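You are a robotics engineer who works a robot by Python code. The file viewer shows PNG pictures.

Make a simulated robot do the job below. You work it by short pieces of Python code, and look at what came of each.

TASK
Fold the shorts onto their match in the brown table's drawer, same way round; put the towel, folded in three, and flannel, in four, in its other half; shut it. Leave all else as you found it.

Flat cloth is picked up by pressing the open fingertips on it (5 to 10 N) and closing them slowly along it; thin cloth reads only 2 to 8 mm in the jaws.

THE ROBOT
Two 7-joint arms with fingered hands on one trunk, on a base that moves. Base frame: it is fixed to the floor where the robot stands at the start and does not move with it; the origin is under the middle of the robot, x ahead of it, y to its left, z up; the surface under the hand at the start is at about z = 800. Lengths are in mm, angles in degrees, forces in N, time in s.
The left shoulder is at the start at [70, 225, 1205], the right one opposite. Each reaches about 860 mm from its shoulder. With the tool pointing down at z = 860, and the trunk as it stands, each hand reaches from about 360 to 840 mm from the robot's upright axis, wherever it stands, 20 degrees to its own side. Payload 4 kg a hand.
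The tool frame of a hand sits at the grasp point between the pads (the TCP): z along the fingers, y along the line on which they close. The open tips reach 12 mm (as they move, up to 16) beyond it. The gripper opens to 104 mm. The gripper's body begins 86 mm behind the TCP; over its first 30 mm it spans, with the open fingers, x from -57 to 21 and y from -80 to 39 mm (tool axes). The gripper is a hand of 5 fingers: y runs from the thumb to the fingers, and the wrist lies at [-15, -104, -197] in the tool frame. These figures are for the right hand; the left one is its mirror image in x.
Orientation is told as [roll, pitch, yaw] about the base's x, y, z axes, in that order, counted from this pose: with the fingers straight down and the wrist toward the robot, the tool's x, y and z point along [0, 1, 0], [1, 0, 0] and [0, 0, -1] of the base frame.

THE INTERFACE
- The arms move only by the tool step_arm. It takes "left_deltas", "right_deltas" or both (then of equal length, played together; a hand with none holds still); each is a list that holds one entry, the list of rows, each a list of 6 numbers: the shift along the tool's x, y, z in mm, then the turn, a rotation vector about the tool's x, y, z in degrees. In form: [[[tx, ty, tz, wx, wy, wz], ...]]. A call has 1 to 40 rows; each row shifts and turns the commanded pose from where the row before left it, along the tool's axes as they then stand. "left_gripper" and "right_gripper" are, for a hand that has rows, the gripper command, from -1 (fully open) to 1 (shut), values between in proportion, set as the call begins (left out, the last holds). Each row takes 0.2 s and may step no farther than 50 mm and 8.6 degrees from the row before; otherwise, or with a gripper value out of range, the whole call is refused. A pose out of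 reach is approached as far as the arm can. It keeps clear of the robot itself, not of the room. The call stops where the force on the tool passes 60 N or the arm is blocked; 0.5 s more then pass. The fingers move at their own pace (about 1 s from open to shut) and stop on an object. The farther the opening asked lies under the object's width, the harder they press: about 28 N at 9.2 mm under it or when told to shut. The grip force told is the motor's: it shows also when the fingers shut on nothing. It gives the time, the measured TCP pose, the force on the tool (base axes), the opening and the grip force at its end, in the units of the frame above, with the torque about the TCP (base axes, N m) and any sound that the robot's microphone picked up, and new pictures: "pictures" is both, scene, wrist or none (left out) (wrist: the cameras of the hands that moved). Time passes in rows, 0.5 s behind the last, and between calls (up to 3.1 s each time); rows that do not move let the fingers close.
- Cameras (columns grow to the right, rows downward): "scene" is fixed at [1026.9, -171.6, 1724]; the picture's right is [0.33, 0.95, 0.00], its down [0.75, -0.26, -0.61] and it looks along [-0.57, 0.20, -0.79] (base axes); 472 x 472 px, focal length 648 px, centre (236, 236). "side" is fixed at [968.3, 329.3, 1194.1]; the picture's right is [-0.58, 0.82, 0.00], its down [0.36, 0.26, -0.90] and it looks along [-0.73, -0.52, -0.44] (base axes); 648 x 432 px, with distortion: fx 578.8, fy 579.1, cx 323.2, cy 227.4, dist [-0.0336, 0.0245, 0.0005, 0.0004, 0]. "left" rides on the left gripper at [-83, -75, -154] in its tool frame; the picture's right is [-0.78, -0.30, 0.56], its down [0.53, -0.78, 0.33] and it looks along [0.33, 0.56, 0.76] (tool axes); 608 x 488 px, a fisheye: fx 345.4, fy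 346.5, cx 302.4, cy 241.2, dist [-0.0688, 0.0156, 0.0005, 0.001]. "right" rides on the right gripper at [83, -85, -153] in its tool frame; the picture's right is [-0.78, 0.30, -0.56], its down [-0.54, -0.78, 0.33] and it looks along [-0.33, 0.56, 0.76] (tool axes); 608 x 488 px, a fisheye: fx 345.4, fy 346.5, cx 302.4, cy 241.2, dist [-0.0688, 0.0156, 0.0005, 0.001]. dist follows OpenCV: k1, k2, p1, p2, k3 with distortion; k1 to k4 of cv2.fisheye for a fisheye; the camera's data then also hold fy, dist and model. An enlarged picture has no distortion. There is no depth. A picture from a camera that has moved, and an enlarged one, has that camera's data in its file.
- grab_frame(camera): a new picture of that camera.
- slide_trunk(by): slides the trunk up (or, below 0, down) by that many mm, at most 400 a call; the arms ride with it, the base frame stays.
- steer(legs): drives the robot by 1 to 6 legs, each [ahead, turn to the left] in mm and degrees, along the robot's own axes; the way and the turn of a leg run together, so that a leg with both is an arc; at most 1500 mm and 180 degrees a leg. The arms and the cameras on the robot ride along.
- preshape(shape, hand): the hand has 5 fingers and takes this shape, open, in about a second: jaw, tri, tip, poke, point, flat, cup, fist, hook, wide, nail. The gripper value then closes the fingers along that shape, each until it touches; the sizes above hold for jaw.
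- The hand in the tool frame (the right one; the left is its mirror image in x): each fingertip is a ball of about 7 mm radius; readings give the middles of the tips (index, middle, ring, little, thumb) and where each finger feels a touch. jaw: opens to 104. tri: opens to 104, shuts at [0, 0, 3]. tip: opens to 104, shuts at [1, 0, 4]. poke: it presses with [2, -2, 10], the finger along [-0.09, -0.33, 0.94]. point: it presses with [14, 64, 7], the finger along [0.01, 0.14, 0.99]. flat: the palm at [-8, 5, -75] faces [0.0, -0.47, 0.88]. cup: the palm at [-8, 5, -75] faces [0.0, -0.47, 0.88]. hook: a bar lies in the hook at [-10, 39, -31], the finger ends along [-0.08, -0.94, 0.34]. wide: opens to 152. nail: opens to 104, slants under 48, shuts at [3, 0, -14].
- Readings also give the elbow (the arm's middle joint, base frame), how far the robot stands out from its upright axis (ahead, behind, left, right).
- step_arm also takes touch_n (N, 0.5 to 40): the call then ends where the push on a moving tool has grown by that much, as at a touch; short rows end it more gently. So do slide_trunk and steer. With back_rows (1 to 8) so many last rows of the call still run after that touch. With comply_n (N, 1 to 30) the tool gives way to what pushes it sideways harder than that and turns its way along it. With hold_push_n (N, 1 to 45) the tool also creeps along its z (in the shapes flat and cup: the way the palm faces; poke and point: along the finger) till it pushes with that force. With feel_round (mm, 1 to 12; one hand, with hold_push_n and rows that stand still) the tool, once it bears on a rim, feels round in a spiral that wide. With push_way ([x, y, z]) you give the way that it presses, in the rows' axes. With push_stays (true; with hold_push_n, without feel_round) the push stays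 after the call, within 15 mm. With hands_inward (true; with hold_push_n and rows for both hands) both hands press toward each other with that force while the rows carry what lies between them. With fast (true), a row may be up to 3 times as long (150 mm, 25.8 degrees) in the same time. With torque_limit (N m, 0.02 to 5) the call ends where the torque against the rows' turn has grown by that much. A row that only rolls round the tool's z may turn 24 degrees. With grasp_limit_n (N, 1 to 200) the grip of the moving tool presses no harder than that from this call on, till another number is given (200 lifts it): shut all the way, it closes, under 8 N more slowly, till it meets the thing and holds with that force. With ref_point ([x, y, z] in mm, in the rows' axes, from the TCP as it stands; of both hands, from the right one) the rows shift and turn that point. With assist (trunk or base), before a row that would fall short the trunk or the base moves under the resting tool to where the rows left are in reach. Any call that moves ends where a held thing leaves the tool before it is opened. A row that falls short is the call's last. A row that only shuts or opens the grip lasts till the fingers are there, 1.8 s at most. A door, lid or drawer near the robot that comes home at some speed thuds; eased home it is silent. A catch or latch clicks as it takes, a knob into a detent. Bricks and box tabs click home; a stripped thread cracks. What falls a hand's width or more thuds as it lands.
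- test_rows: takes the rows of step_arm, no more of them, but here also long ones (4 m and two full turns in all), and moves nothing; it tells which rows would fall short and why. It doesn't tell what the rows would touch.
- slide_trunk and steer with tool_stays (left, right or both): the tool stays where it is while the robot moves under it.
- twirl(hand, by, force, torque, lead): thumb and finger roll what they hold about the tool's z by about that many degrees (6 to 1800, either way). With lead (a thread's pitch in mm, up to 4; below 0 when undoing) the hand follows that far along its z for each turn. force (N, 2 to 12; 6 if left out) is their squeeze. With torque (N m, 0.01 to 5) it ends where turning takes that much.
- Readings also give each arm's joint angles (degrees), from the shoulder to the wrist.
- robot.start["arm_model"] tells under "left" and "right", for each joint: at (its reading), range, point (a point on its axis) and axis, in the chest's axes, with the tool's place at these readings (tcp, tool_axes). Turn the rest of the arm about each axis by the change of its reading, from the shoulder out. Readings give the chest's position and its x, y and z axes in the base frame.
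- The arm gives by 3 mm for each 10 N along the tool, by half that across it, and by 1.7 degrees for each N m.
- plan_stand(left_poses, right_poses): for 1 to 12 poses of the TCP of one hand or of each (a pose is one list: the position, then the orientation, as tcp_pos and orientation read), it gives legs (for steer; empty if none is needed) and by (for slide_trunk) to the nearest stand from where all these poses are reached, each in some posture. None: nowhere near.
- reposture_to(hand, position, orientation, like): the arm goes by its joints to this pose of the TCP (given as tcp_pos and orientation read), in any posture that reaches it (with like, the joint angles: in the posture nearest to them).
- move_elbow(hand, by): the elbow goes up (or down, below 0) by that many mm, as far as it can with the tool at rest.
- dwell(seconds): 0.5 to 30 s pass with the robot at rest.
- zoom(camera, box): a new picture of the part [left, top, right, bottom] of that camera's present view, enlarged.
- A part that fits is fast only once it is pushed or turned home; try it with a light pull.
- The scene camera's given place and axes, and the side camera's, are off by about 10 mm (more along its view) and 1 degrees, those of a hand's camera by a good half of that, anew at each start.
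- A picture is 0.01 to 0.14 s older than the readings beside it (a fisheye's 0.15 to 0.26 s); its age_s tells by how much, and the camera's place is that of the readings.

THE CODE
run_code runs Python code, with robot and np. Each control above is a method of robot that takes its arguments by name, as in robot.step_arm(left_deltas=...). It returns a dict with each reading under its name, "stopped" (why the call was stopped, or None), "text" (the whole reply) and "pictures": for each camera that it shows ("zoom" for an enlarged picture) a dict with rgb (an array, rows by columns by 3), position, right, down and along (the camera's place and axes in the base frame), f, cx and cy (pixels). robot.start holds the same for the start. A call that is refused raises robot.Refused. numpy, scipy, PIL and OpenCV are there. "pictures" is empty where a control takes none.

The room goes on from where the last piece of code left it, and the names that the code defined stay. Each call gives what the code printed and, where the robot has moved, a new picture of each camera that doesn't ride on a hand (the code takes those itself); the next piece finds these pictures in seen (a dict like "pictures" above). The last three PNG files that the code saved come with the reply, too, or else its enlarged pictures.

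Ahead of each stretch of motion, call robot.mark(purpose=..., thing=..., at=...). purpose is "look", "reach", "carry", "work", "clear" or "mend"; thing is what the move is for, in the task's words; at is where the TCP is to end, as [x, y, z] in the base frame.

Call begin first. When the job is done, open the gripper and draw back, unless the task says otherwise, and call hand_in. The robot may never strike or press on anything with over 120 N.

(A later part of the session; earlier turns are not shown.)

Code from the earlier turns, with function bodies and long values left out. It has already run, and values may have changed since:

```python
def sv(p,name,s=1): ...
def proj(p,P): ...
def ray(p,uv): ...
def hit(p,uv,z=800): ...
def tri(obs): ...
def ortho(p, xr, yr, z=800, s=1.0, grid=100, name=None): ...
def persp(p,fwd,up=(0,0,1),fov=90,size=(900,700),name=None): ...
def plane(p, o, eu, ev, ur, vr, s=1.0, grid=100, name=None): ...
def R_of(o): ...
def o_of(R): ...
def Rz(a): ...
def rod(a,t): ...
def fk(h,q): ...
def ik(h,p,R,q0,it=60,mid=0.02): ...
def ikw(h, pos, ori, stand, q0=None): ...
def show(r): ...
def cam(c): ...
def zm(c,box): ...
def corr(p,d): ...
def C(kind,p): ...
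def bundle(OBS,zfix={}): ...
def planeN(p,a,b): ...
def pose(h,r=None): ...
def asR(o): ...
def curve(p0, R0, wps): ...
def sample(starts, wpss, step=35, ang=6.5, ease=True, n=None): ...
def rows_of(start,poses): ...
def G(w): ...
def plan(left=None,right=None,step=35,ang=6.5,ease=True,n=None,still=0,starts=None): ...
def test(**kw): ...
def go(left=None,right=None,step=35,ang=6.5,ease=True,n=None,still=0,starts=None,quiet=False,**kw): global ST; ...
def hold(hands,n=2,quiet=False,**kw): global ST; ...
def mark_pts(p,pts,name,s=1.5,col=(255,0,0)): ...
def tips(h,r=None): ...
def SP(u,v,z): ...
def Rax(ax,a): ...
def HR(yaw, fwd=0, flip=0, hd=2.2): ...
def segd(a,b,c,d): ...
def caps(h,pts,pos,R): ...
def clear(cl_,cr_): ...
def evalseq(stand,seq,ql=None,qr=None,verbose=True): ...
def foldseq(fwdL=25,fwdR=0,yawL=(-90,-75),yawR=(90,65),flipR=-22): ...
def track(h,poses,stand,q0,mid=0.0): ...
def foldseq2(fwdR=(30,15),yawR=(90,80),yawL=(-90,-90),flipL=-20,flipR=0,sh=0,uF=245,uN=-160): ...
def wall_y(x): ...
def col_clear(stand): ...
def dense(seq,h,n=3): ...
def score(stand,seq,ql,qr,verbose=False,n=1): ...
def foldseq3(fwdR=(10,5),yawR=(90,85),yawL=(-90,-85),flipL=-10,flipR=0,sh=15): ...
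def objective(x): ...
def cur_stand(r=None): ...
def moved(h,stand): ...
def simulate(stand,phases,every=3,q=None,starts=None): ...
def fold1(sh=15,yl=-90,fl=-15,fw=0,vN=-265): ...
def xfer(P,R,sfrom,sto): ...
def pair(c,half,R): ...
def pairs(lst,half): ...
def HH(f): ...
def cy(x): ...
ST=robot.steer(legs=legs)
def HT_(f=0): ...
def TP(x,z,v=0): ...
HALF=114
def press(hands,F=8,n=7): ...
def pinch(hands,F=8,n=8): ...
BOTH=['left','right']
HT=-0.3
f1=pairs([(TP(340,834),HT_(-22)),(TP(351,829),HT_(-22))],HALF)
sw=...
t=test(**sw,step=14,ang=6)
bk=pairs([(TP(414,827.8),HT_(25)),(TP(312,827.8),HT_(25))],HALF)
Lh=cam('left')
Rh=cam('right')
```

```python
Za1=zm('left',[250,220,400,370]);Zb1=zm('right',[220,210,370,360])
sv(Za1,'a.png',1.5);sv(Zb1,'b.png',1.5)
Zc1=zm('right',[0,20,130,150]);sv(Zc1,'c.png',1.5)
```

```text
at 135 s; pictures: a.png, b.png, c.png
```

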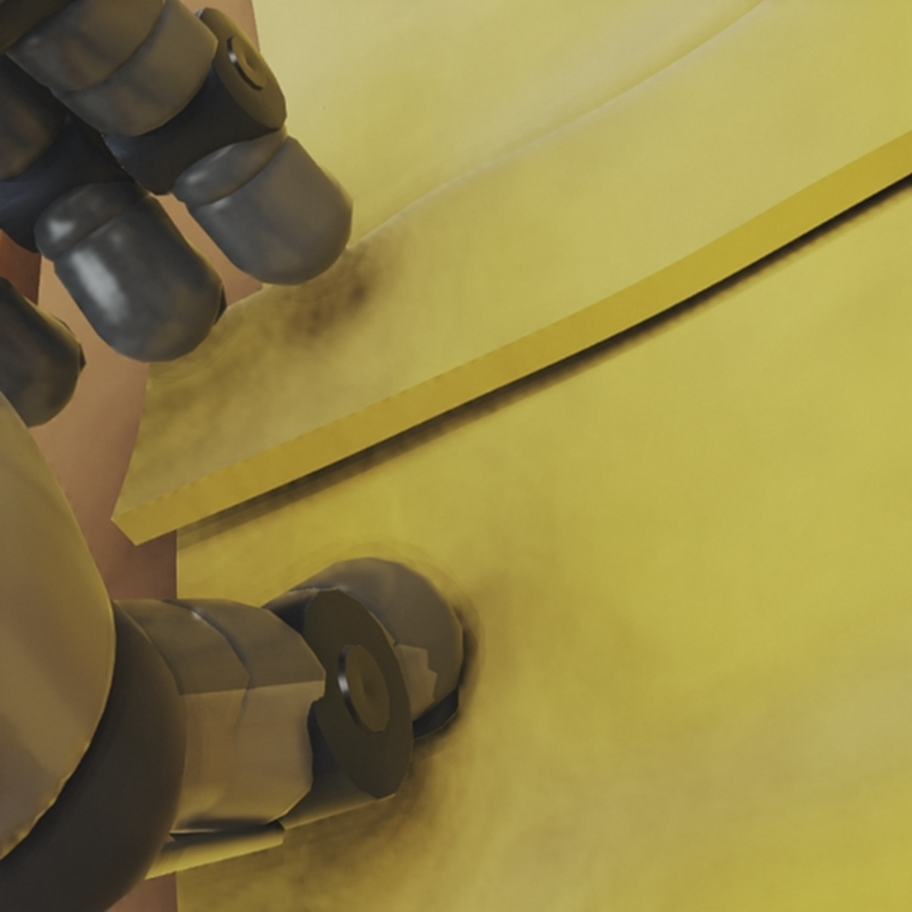

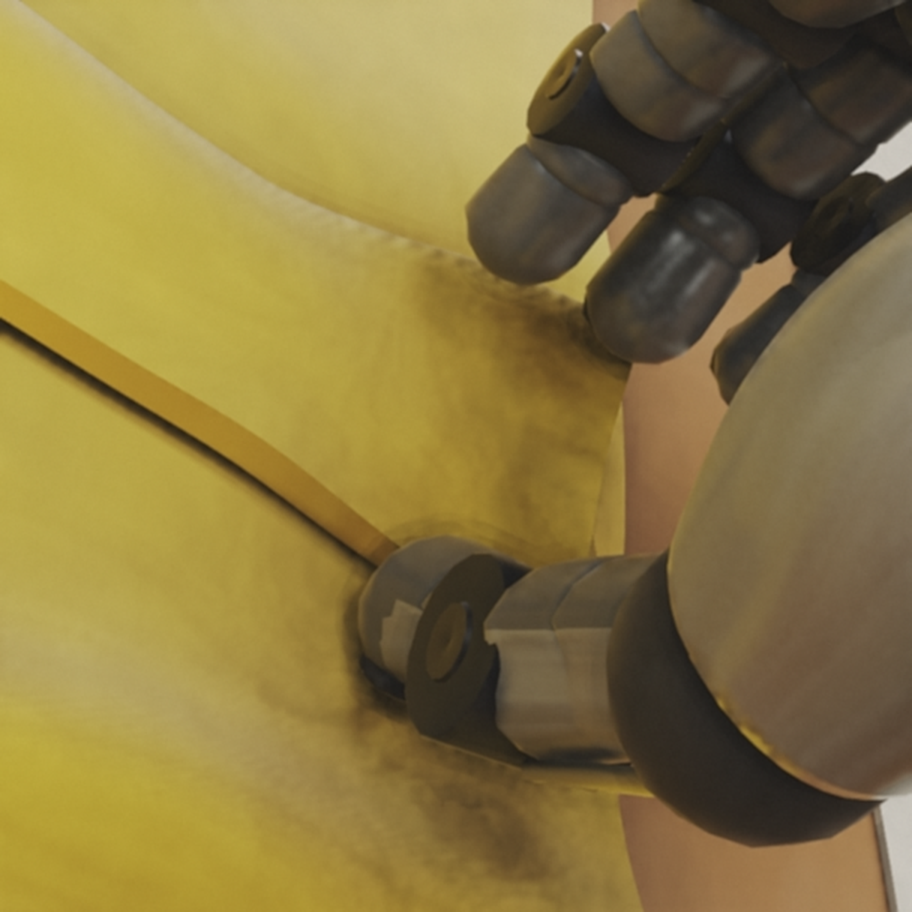

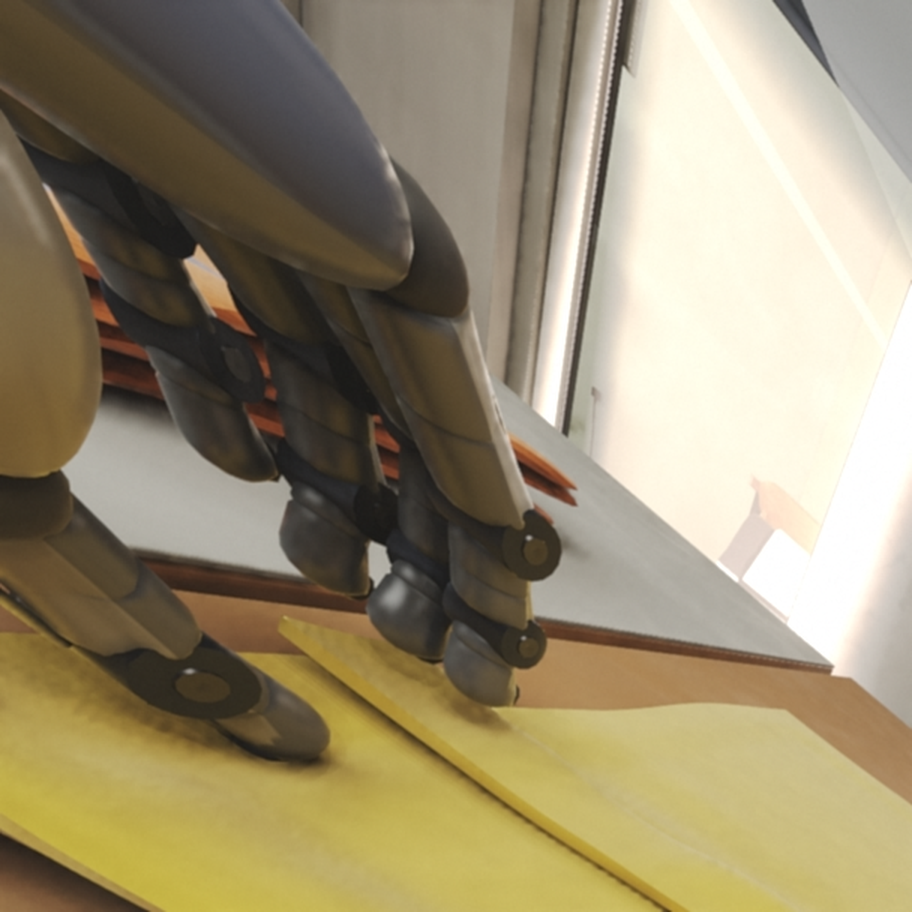

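```python
print(tri([(C('left',Za1),(113/1.5,520/1.5)),(C('right',Zc1),(283/1.5,617/1.5))]))
robot.mark(purpose='mend',thing='towel, unroll the turned edge',at=[312,1020,822])
go(left=[([311,1020,845],HT_(22)),([311,1020,848],HT_(6))],right=[([307,793,845],HT_(22)),([299,793,848],HT_(6))],step=14)
Lh=cam('left');Rh=cam('right')
sv(Lh,'a.png',1.3)
ortho(C('left',Lh),(180,480),(720,1100),z=816,s=2.2,grid=50,name='b.png');ortho(C('right',Rh),(180,480),(720,1100),z=816,s=2.2,grid=50,name='c.png')
```

```text
(array([ 331.6, 1052.2,  818.3]), [1.089051205984751, 1.0890541164801812])
stopped: None t 136.3 base [-313.1, 852.4, 3.4] chest [-314.6, 853.6, 1204.2]
left [311.0, 1019.9, 847.0] [0.0, -6.0, -0.3] F [-0.2, 0.0, 0.8] w 28.1 ff 0.0 q [42.2, 26.4, -50.2, 90.5, 18.9, -68.2, 44.1] el [-54.0, 1228.0, 989.0]
right [299.0, 793.3, 847.0] [-0.1, -6.2, -0.2] F [2.8, 0.5, 0.0] w 31.6 ff 0.0 q [35.8, 17.9, -44.8, 94.5, 5.6, -78.5, 48.3] el [-29.0, 557.0, 954.0]
  > left joints allow a turn about the tool's z of: [120.0, -130.0]
  > right joints allow a turn about the tool's z of: [90.0, -150.0]
at 136 s; pictures: scene, side, a.png, b.png, c.png
```

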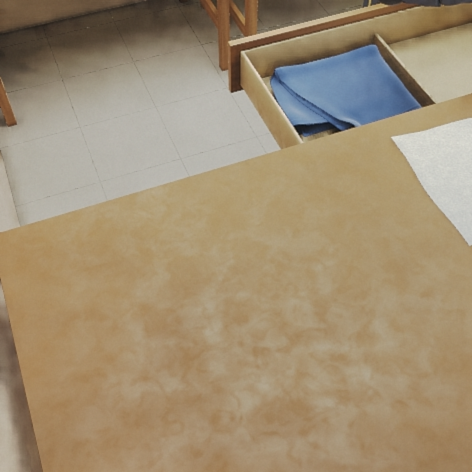

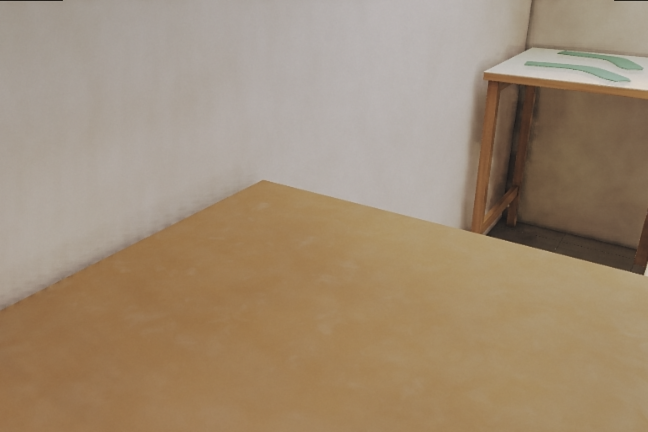

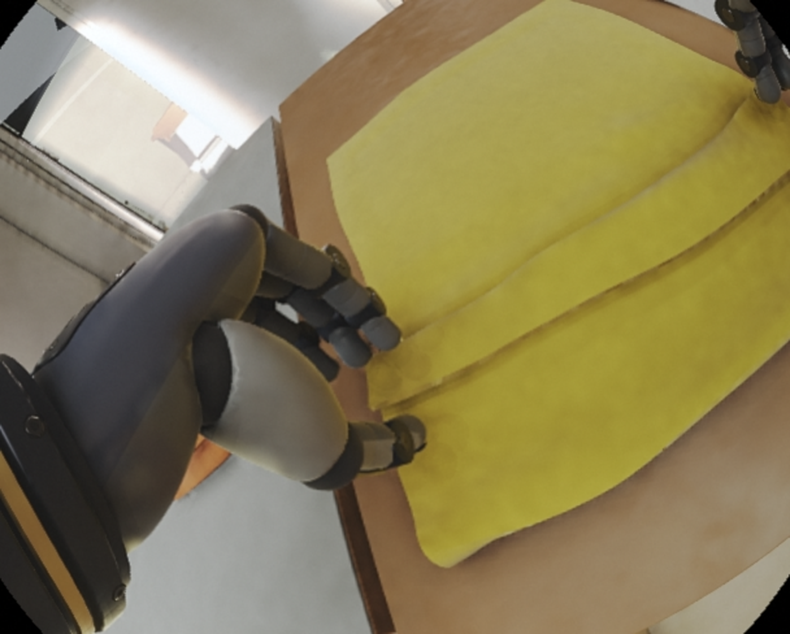

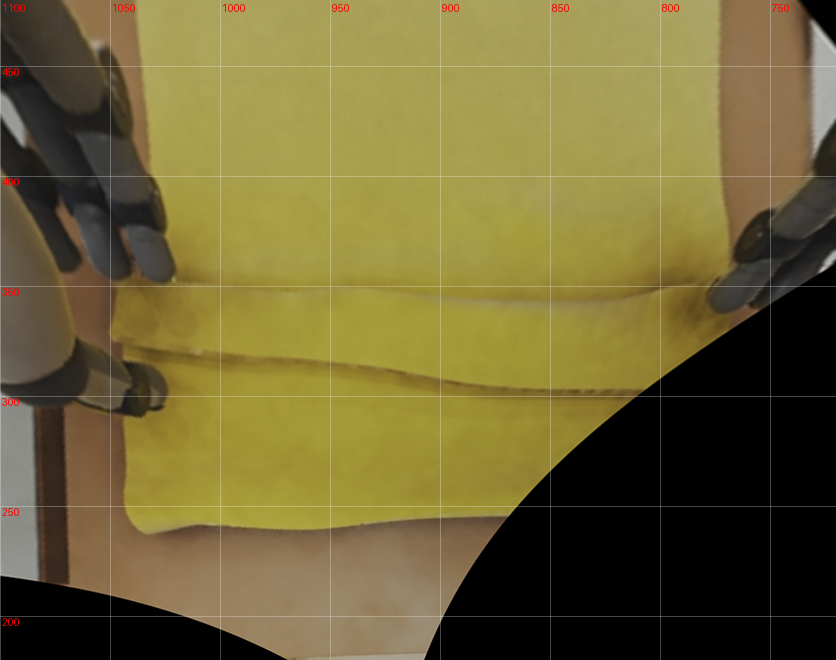

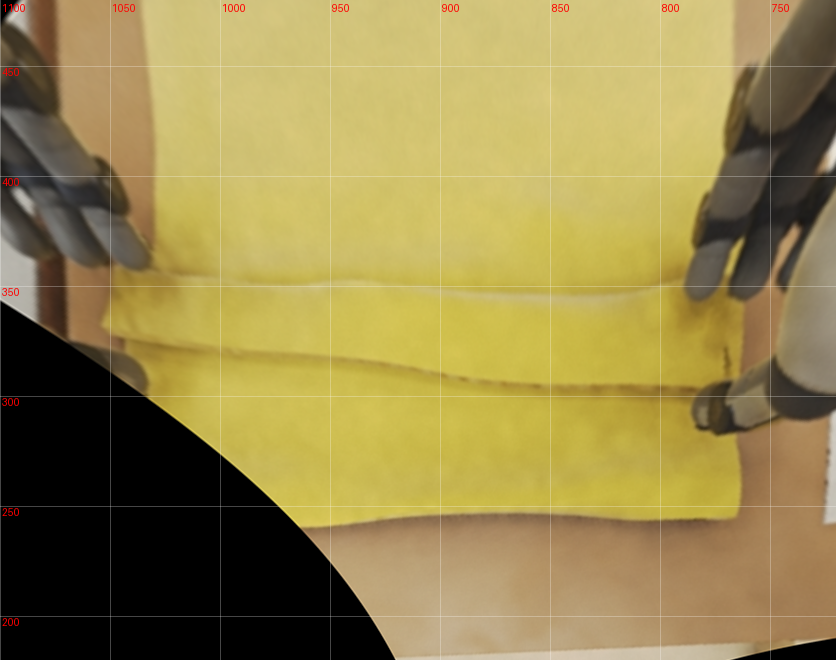

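```python
def by_thumb(T,w,R): return np.asarray(T,float)-R@np.array([0,-(w+14)/2,3.3])
def stage(xl,xr,w,th,z=813.5):
    R=HT_(th);return dict(left=[(by_thumb([xl,1018,z],w,R),R)],right=[(by_thumb([xr,797,z],w,R),R)])
a0=stage(293,276,20,14,826);a1=stage(293,276,20,14)
go(left=a0['left']+a1['left'],right=a0['right']+a1['right'],step=8,left_gripper=G(20),right_gripper=G(20))
print(tips('left')[[0,1,4]],tips('right')[[0,1,4]])
sv(zm('left',[240,220,400,380]),'a.png',1.2);sv(zm('right',[210,210,370,370]),'b.png',1.2);sv(zm('right',[0,30,130,160]),'c.png',1.2)
```

```text
stopped: None t 138.0 base [-313.1, 852.4, 3.4] chest [-315.1, 853.5, 1204.3]
left [308.9, 1018.3, 822.1] [0.0, -13.8, -0.3] F [-0.1, 1.7, 4.9] w 19.1 ff 0.1 q [36.7, 27.6, -51.9, 92.0, 7.7, -59.5, 50.7] el [-78.0, 1232.0, 972.0]
right [291.7, 797.0, 821.4] [0.1, -13.9, -0.2] F [0.8, 0.7, 2.4] w 18.7 ff 0.0 q [30.6, 19.4, -48.3, 96.1, -4.9, -70.6, 55.2] el [-54.0, 548.0, 939.0]
  > left joints allow a turn about the tool's z of: [150.0, -160.0]
  > right joints allow a turn about the tool's z of: [80.0, -210.0]
[[ 325.8 1011.3  822.4]
 [ 326.6 1029.2  821.9]
 [ 292.9 1017.7  815.4]] [[309.8 802.6 821.3]
 [309.3 786.  821.9]
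 [275.5 796.9 814.1]]
at 138 s; pictures: scene, side, a.png, b.png, c.png
```

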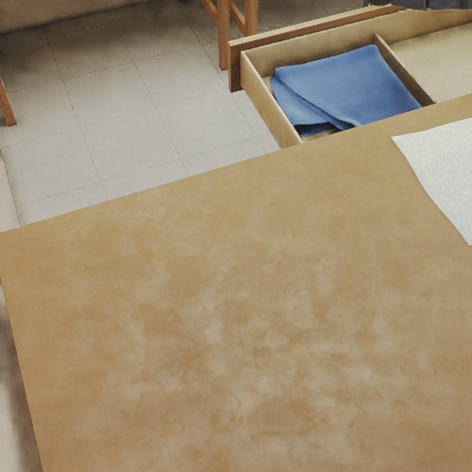

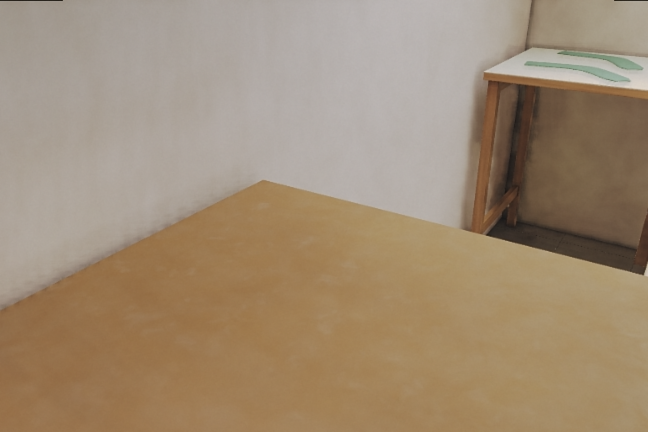

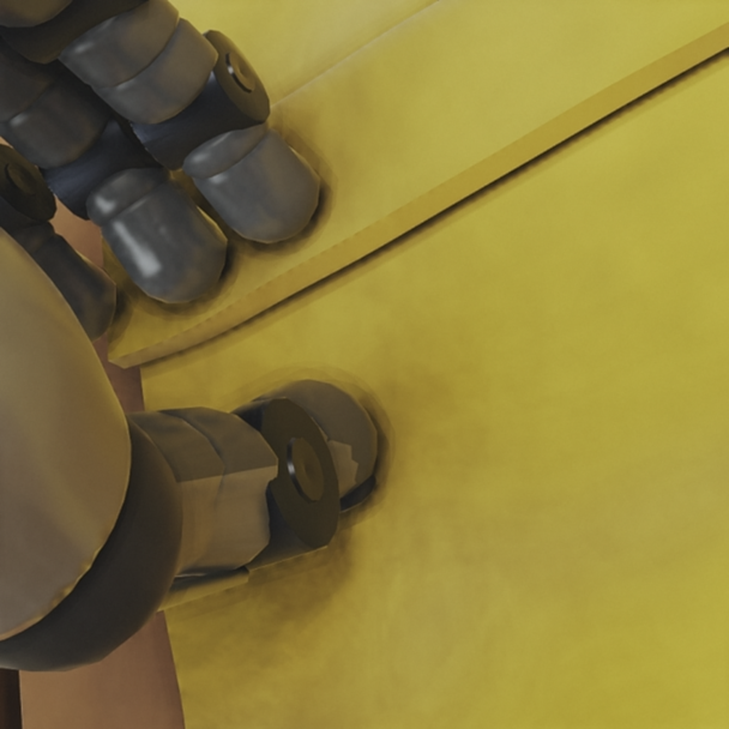

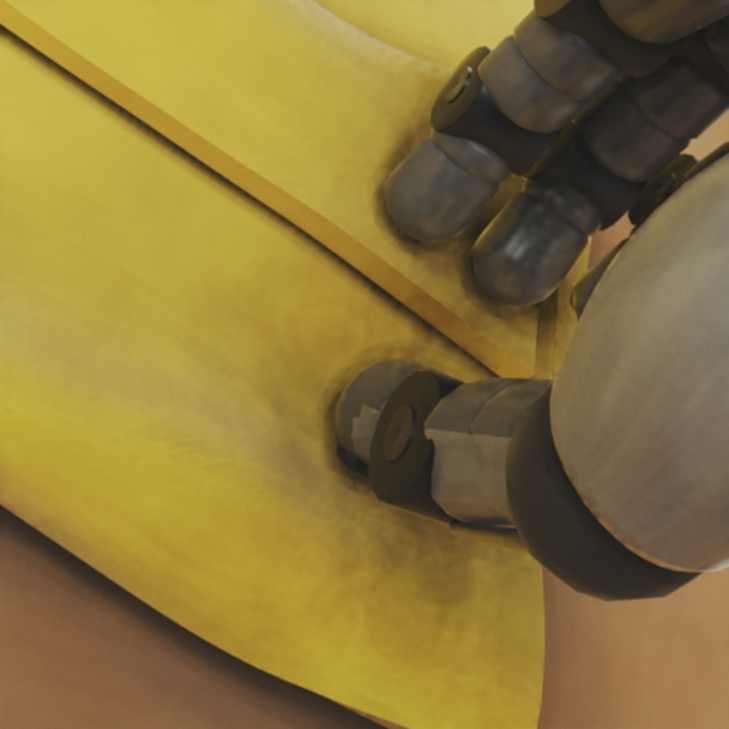

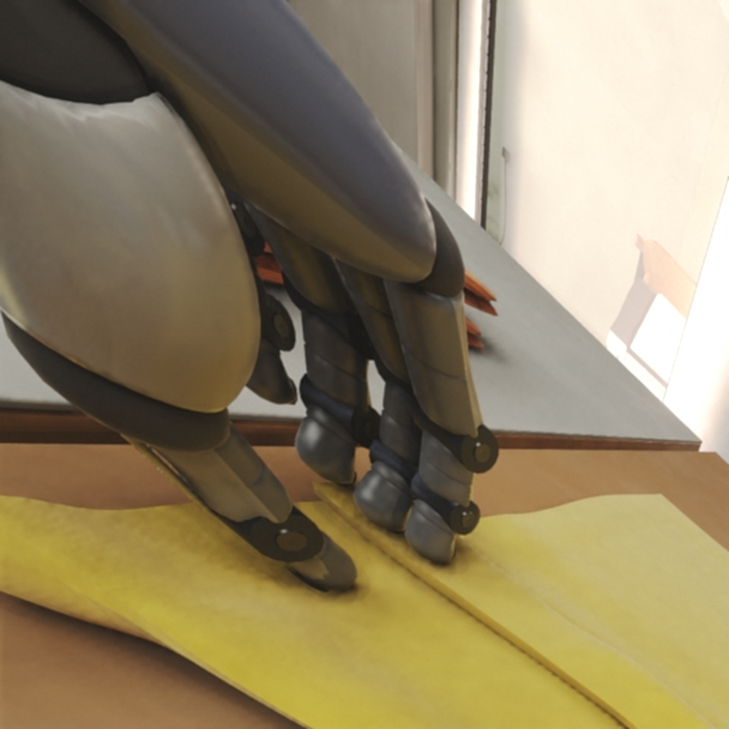

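```python
for i,(w,th) in enumerate([(46,7.5),(74,4.6)]):
    s=stage(293-7*(i+1),276-7*(i+1),w,th,813.7)
    go(**s,n=1,left_gripper=G(w),right_gripper=G(w),quiet=True)
    print(ST['left_wrist_force'],ST['right_wrist_force'],tips('left')[[0,4]].tolist(),tips('right')[[0,4]].tolist())
Lh=cam('left');Rh=cam('right')
sv(Lh,'a.png',1.3);sv(Rh,'b.png',1.3)
```

```text
[-0.1, -0.2, 3.7] [2.0, 0.1, 4.1] [[345.7885465154994, 1011.491181661536, 821.5198387263206], [281.1607357646919, 1017.5425126975435, 814.6936047535899]] [[328.6646757986346, 802.7522564763309, 821.0511891668107], [264.15087849961327, 795.7871715031023, 814.3917935954029]]
[-0.2, 0.1, 2.6] [1.9, -1.1, 1.3] [[364.5433844084676, 1010.0113809855718, 819.8116133549175], [280.1230664709417, 1017.6002173411658, 813.5770739096129]] [[348.46082788057396, 802.7479787439297, 820.8679004206806], [263.9453679762163, 797.642961652142, 814.9243461265341]]
at 140 s; pictures: scene, side, a.png, b.png
```

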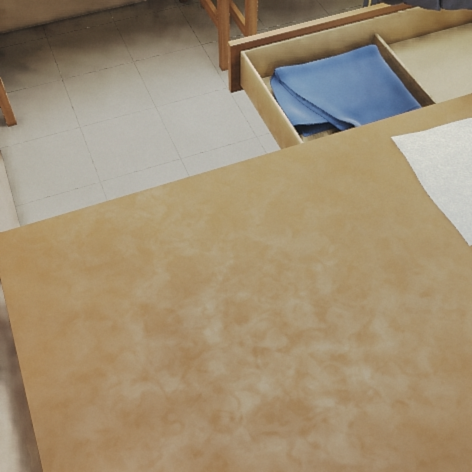

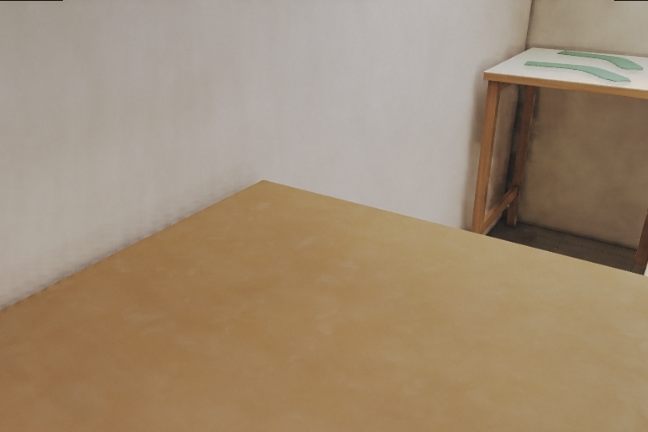

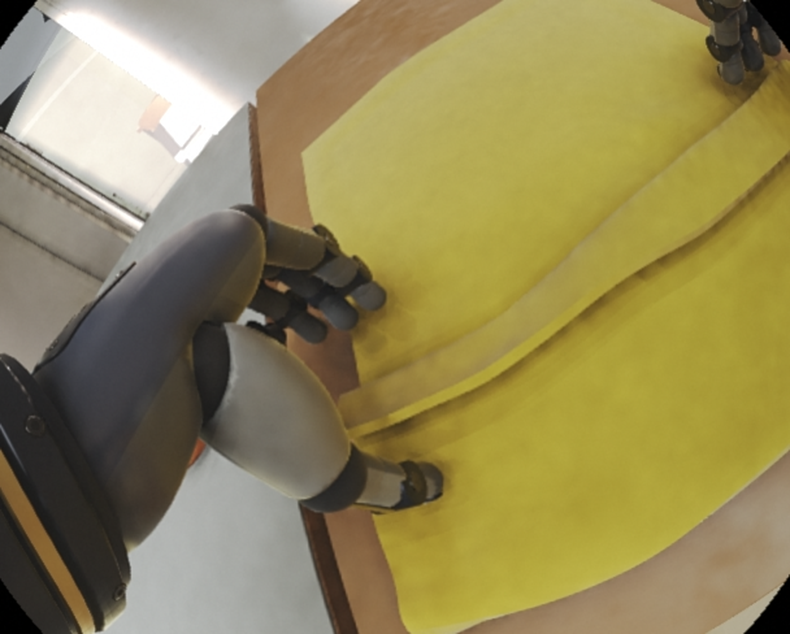

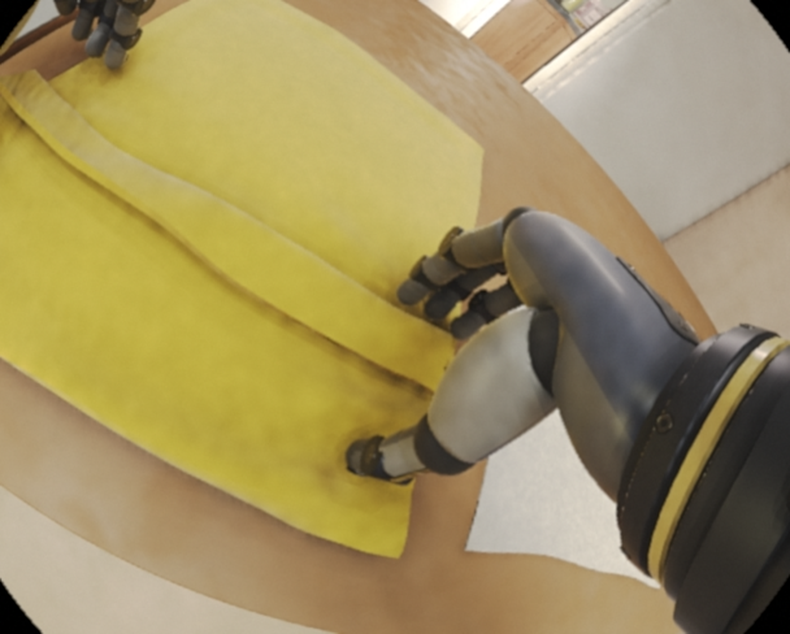

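```python
Zc2=zm('right',[0,10,120,130]);sv(Zc2,'a.png',1.5)
Za2=zm('left',[240,230,400,390]);sv(Za2,'b.png',1.5)
Zb2=zm('right',[220,190,380,350]);sv(Zb2,'c.png',1.5)
```

```text
at 140 s; pictures: a.png, b.png, c.png
```

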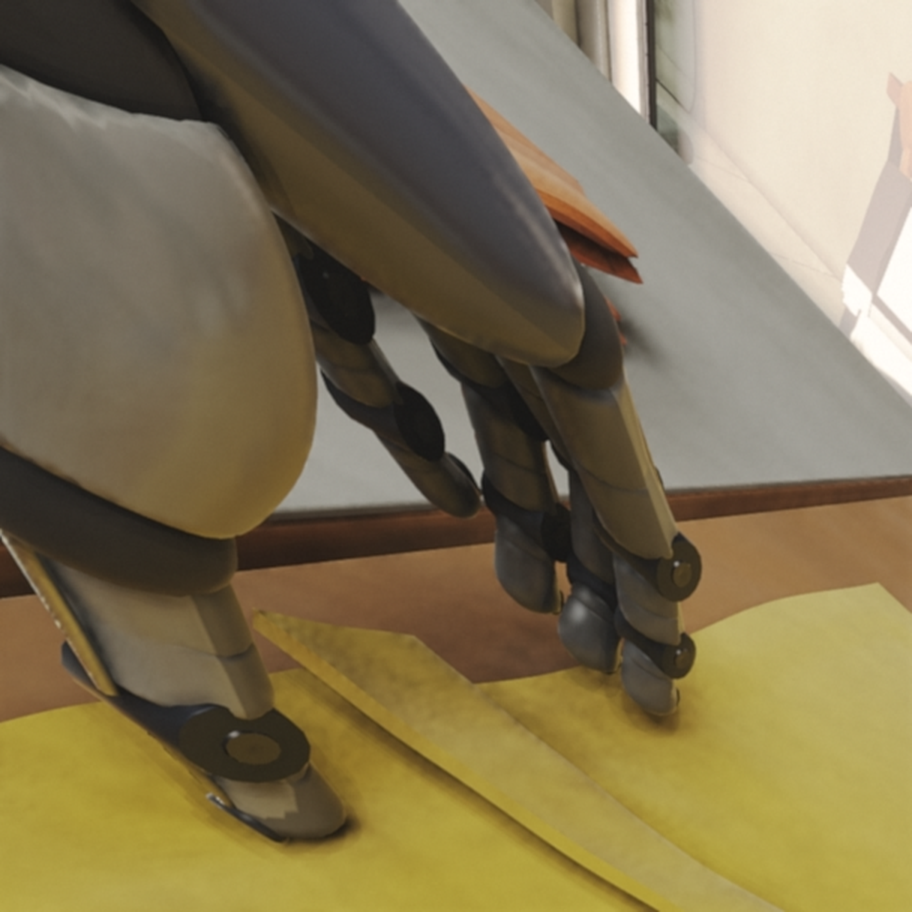

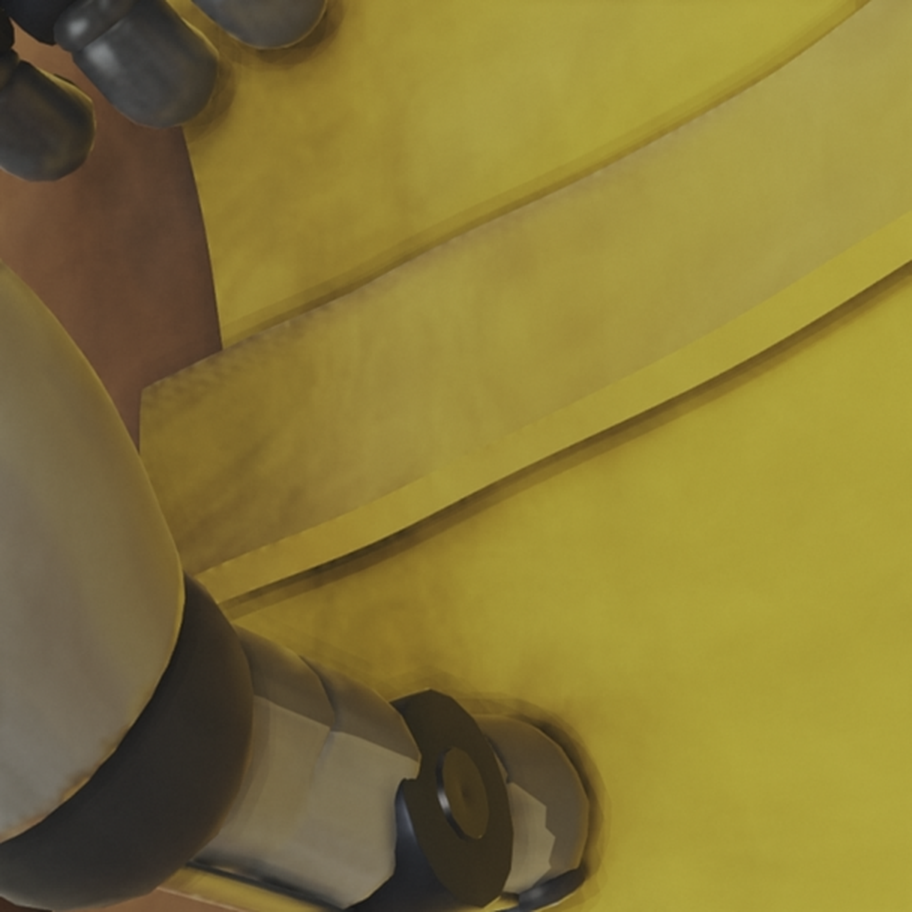

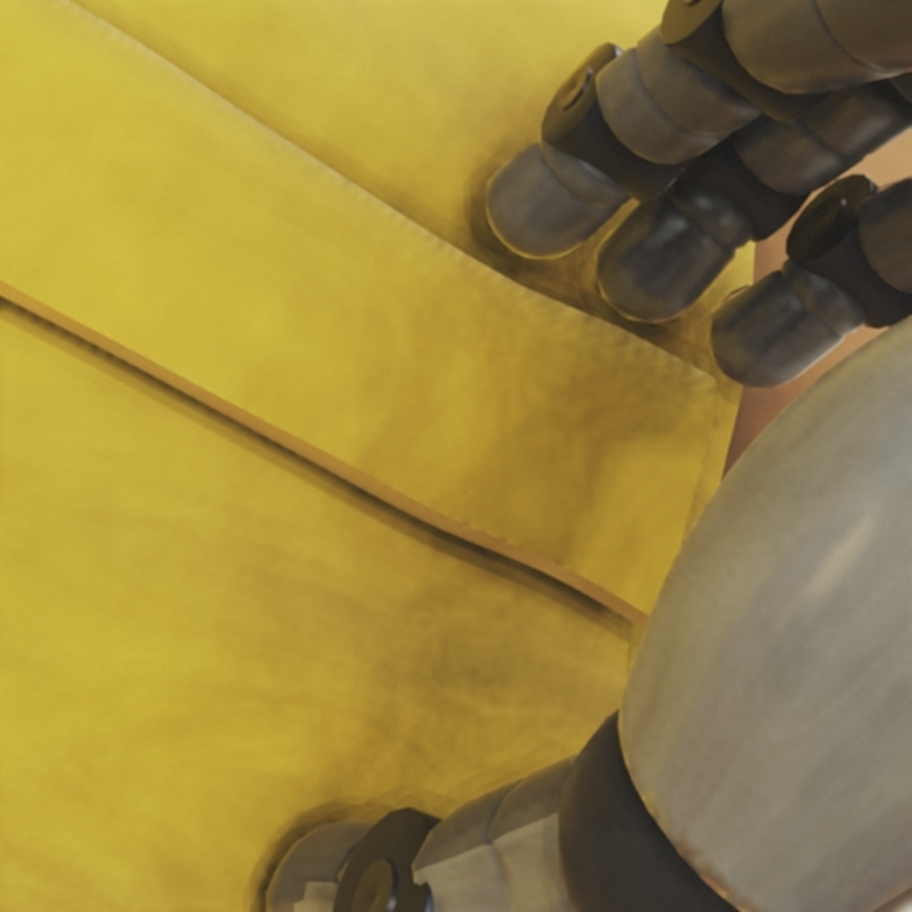

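```python
cz=C('right',Zc2);ca=C('left',Za2)
print('crease end',tri([(cz,(415/1.5,636/1.5)),(ca,(141/1.5,390/1.5))]))
d=ray(cz,(255/1.5,617/1.5));o=cz['position'];print('corner at y=1048',o+d*(1048-o[1])/d[1])
R=HT_(2)
wp=[([280,1018,823],R),([296,1020,821],R),([325,1020,820],R),([375,1012,820],R)]
go(left=[(by_thumb(p,72,R),R) for p,R in wp],step=12)
print(tips('left')[[0,4]])
Lh=cam('left');Rh=cam('right')
sv(Lh,'a.png',1.3);sv(Rh,'b.png',1.3)
```

```text
crease end (array([ 335.4, 1044.2,  816.2]), [1.1509365410251653, 1.1509122476775537])
corner at y=1048 [ 309.4 1048.   822.1]
stopped: None t 143.2 base [-313.1, 852.4, 3.4] chest [-314.9, 853.5, 1204.2]
left [417.6, 1011.9, 824.7] [-0.1, -2.0, -0.4] F [-1.6, 0.9, -0.8] w 73.3 ff 0.1 q [56.4, 10.4, -50.6, 50.0, 26.9, -54.6, 29.9] el [18.0, 1143.0, 1034.0]
right [304.2, 796.9, 820.7] [-0.1, -4.7, -0.2] F [-0.1, -1.3, 1.6] w 74.1 ff 0.1 q [35.9, 16.9, -46.1, 89.4, 5.9, -75.1, 48.9] el [-28.0, 563.0, 953.0]
  > left joints allow a turn about the tool's z of: [40.0, -50.0]
[[ 462.  1005.8  822.4]
 [ 372.9 1012.   820.3]]
at 143 s; pictures: scene, side, a.png, b.png
```

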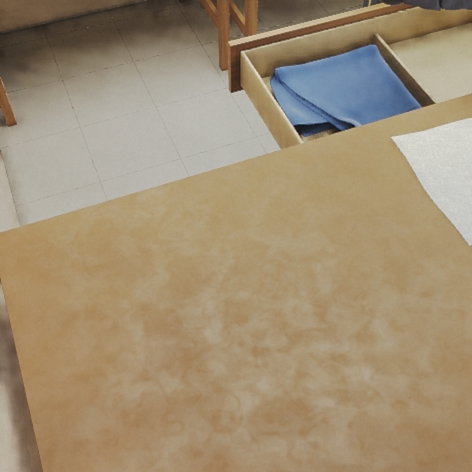

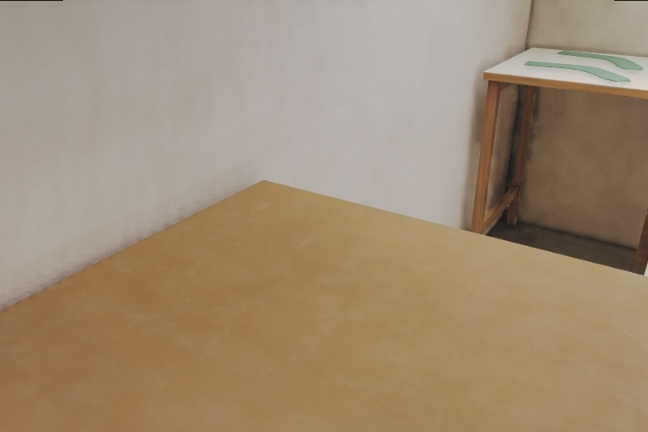

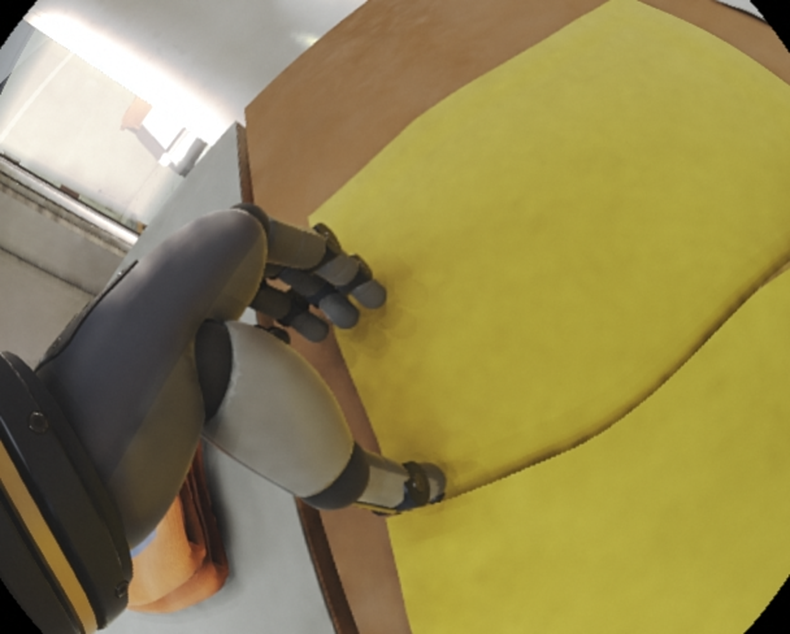

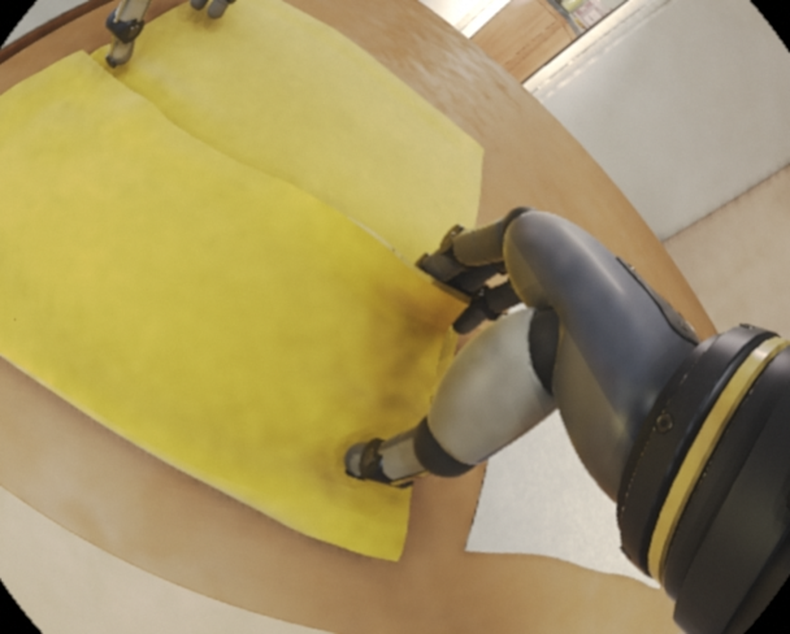

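```python
robot.mark(purpose='reach',thing='towel, far corners',at=[565,1016,815])
pl,Rl=pose('left');pr,Rr=pose('right')
go(left=[(pl+[0,0,20],Rl),([420,1010,865],HT_(0)),([420,1008,880],HT_(0))],right=[(pr+[14,0,14],Rr),([380,790,862],HT_(0)),([420,782,880],HT_(0))],step=25,left_gripper=G(30),right_gripper=G(30))
Li=cam('left');Ri=cam('right')
ST=robot.steer(legs=[[140,0]]);show(ST)
Lj=cam('left');Rj=cam('right')
ortho(C('right',Ri),(180,650),(720,1100),z=808,s=1.8,grid=50,name='a.png')
ortho(C('left',Lj),(350,650),(720,1100),z=805,s=2,grid=50,name='b.png');ortho(C('right',Rj),(350,650),(720,1100),z=805,s=2,grid=50,name='c.png')
```

```text
stopped: None t 145.0 base [-313.1, 852.4, 3.4] chest [-314.7, 853.7, 1204.1]
left [420.1, 1008.8, 879.6] [0.1, -0.2, 0.0] F [-0.6, 1.2, 0.4] w 30.0 ff 0.0 q [61.2, 11.2, -50.7, 53.4, 30.2, -62.9, 29.8] el [31.0, 1148.0, 1058.0]
right [421.2, 782.2, 879.4] [0.2, 0.0, -0.2] F [1.5, 0.0, 1.8] w 30.8 ff 0.1 q [55.8, 8.4, -40.7, 58.3, 17.9, -69.8, 34.0] el [50.0, 614.0, 1032.0]
  > left joints allow a turn about the tool's z of: [50.0, -50.0]
  > right joints allow a turn about the tool's z of: [50.0, -60.0]
stopped: None t 147.0 base [-175.5, 859.8, 3.4] chest [-177.9, 861.5, 1204.1]
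left [557.3, 1015.7, 880.1] [0.1, -0.2, -0.1] F [-1.1, 0.4, 1.1] w 30.0 ff 0.1 q [61.1, 11.2, -50.7, 53.4, 30.2, -62.9, 29.8] el [169.0, 1156.0, 1058.0]
right [557.8, 788.6, 880.4] [0.2, -0.1, -0.3] F [2.0, 1.2, 0.4] w 30.8 ff 0.0 q [55.7, 8.6, -40.7, 58.6, 17.9, -69.9, 34.1] el [187.0, 621.0, 1032.0]
at 147 s; pictures: scene, side, a.png, b.png, c.png
```

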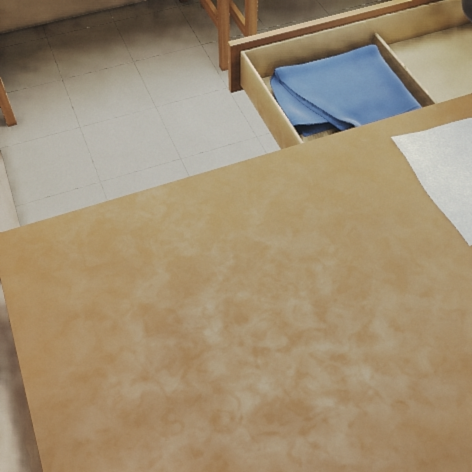

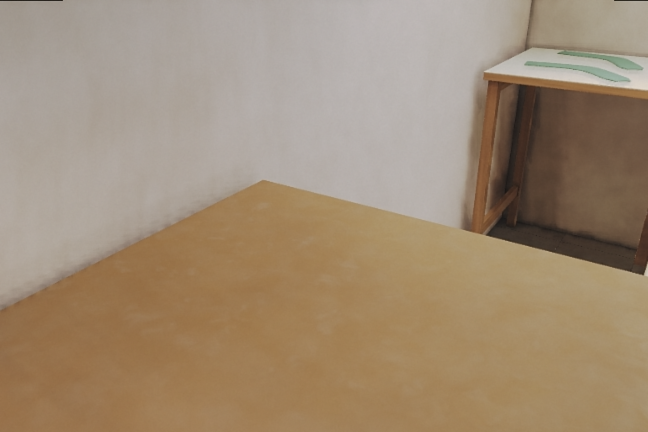

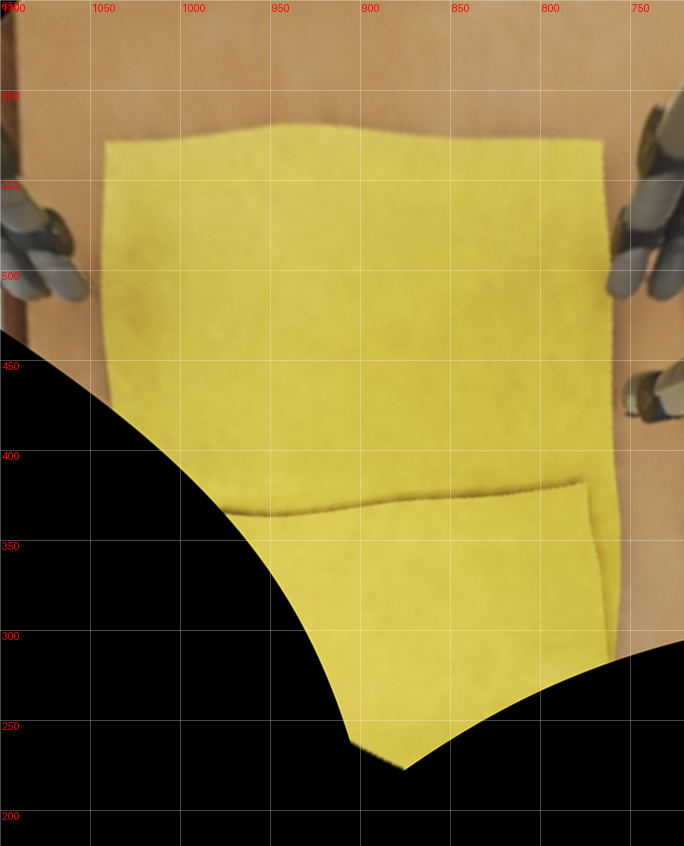

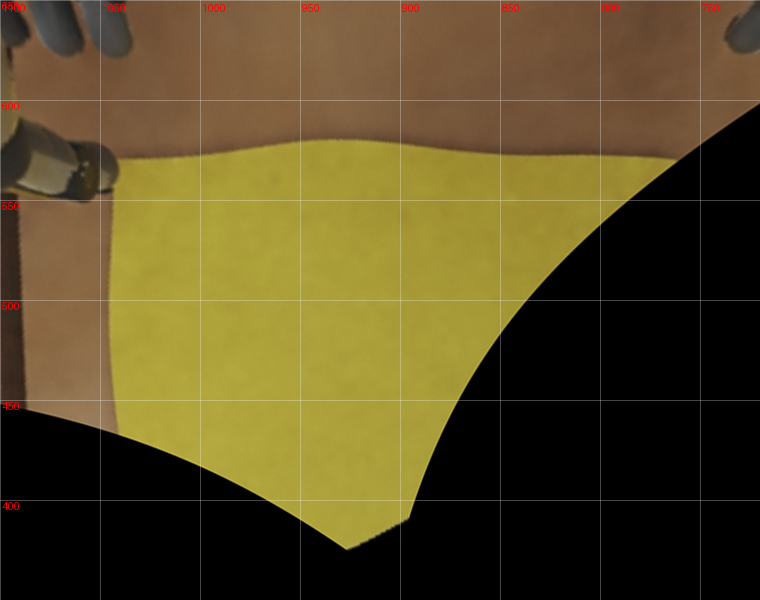

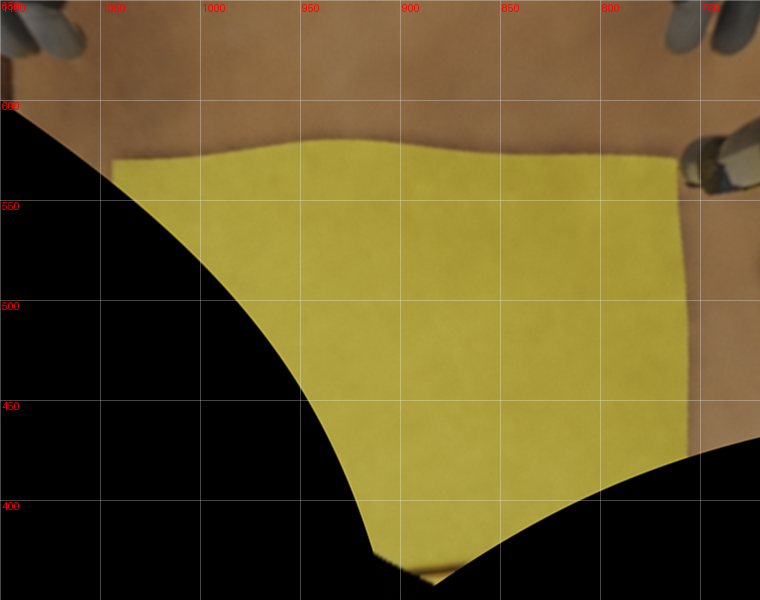

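```python
HT=0.0;TU=Rz(HT)@[1,0,0];TV=Rz(HT)@[0,1,0];TC=np.array([561.5,903,0.])
app=pairs([(TP(561.5,820),HT_(-3))],HALF)
f2=pairs([(TP(559,830),HT_(-3)),(TP(543,856),HT_(-3)),(TP(503,900),HT_(0)),(TP(450,926),HT_(5)),(TP(398,928),HT_(10)),(TP(340,902),HT_(14)),(TP(302,866),HT_(16)),(TP(284,842),HT_(16))],HALF)
t=test(left=app['left']+f2['left'],right=app['right']+f2['right'],step=30)
simulate(cur_stand(),[('app',app),('f2',f2)],starts={h:pose(h) for h in BOTH})
if 'every row' in t['text']:
    go(**app,step=20,quiet=True)
    robot.mark(purpose='work',thing='towel, pinch the far corners',at=[561,1017,813])
    press(BOTH);print(tips('left')[[0,4]],tips('right')[[0,4]])
    sv(zm('left',[240,220,400,380]),'a.png',1.0)
    pinch(BOTH,n=7)
    sv(zm('left',[240,220,400,380]),'b.png',1.2);sv(zm('right',[210,210,370,370]),'c.png',1.2)
```

```text
16 rows: every row is in reach
left fingertips at the last pose, as now bent (base frame): [[307.0, 1011.0, 844.0], [307.0, 1028.0, 844.0], [307.0, 1045.0, 847.0], [305.0, 1060.0, 860.0], [263.0, 1017.0, 832.0]]
right fingertips at the last pose, as now bent (base frame): [[307.0, 795.0, 844.0], [307.0, 778.0, 844.0], [306.0, 762.0, 848.0], [305.0, 746.0, 860.0], [263.0, 789.0, 832.0]]
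app gap 21 wall 919
    left err 0 q [ 61.   5. -51.  37.  32. -55.  25.] margin [109.  28.  96.  35. 132.  54. 143.] elbow [ 173. 1124. 1057.] min ez 1056
    right err 0 q [ 56.   5. -41.  45.  19. -62.  32.] margin [114.  28. 106.  43. 145.  47. 138.] elbow [ 187.  642. 1031.] min ez 1030
f2 gap 22 wall 801
    left err 0 q [ 22.  41. -58. 126.  -6. -75.  65.] margin [ 88.  31.  89.  18. 132.  33. 107.] elbow [ -25. 1299.  967.] min ez 967
    right err 0 q [ 16.  29. -54. 125. -16. -84.  63.] margin [ 82.  30.  93.  18. 145.  23. 109.] elbow [  8. 499. 924.] min ez 924
pressed [([561.4, 1016.7, 812.9], [-0.4, 1.6, 6.7]), ([561.6, 789.4, 812.2], [2.5, 0.1, 5.8])]
[[ 582.2 1010.7  807.6]
 [ 538.7 1016.6  811.8]] [[583.5 795.6 807.1]
 [539.2 789.  810.3]]
pinched [([561.4, 1015.1, 813.5], 0.0, 6.8), ([560.5, 790.4, 813.6], 0.0, 6.8)]
at 153 s; pictures: scene, side, a.png, b.png, c.png
```

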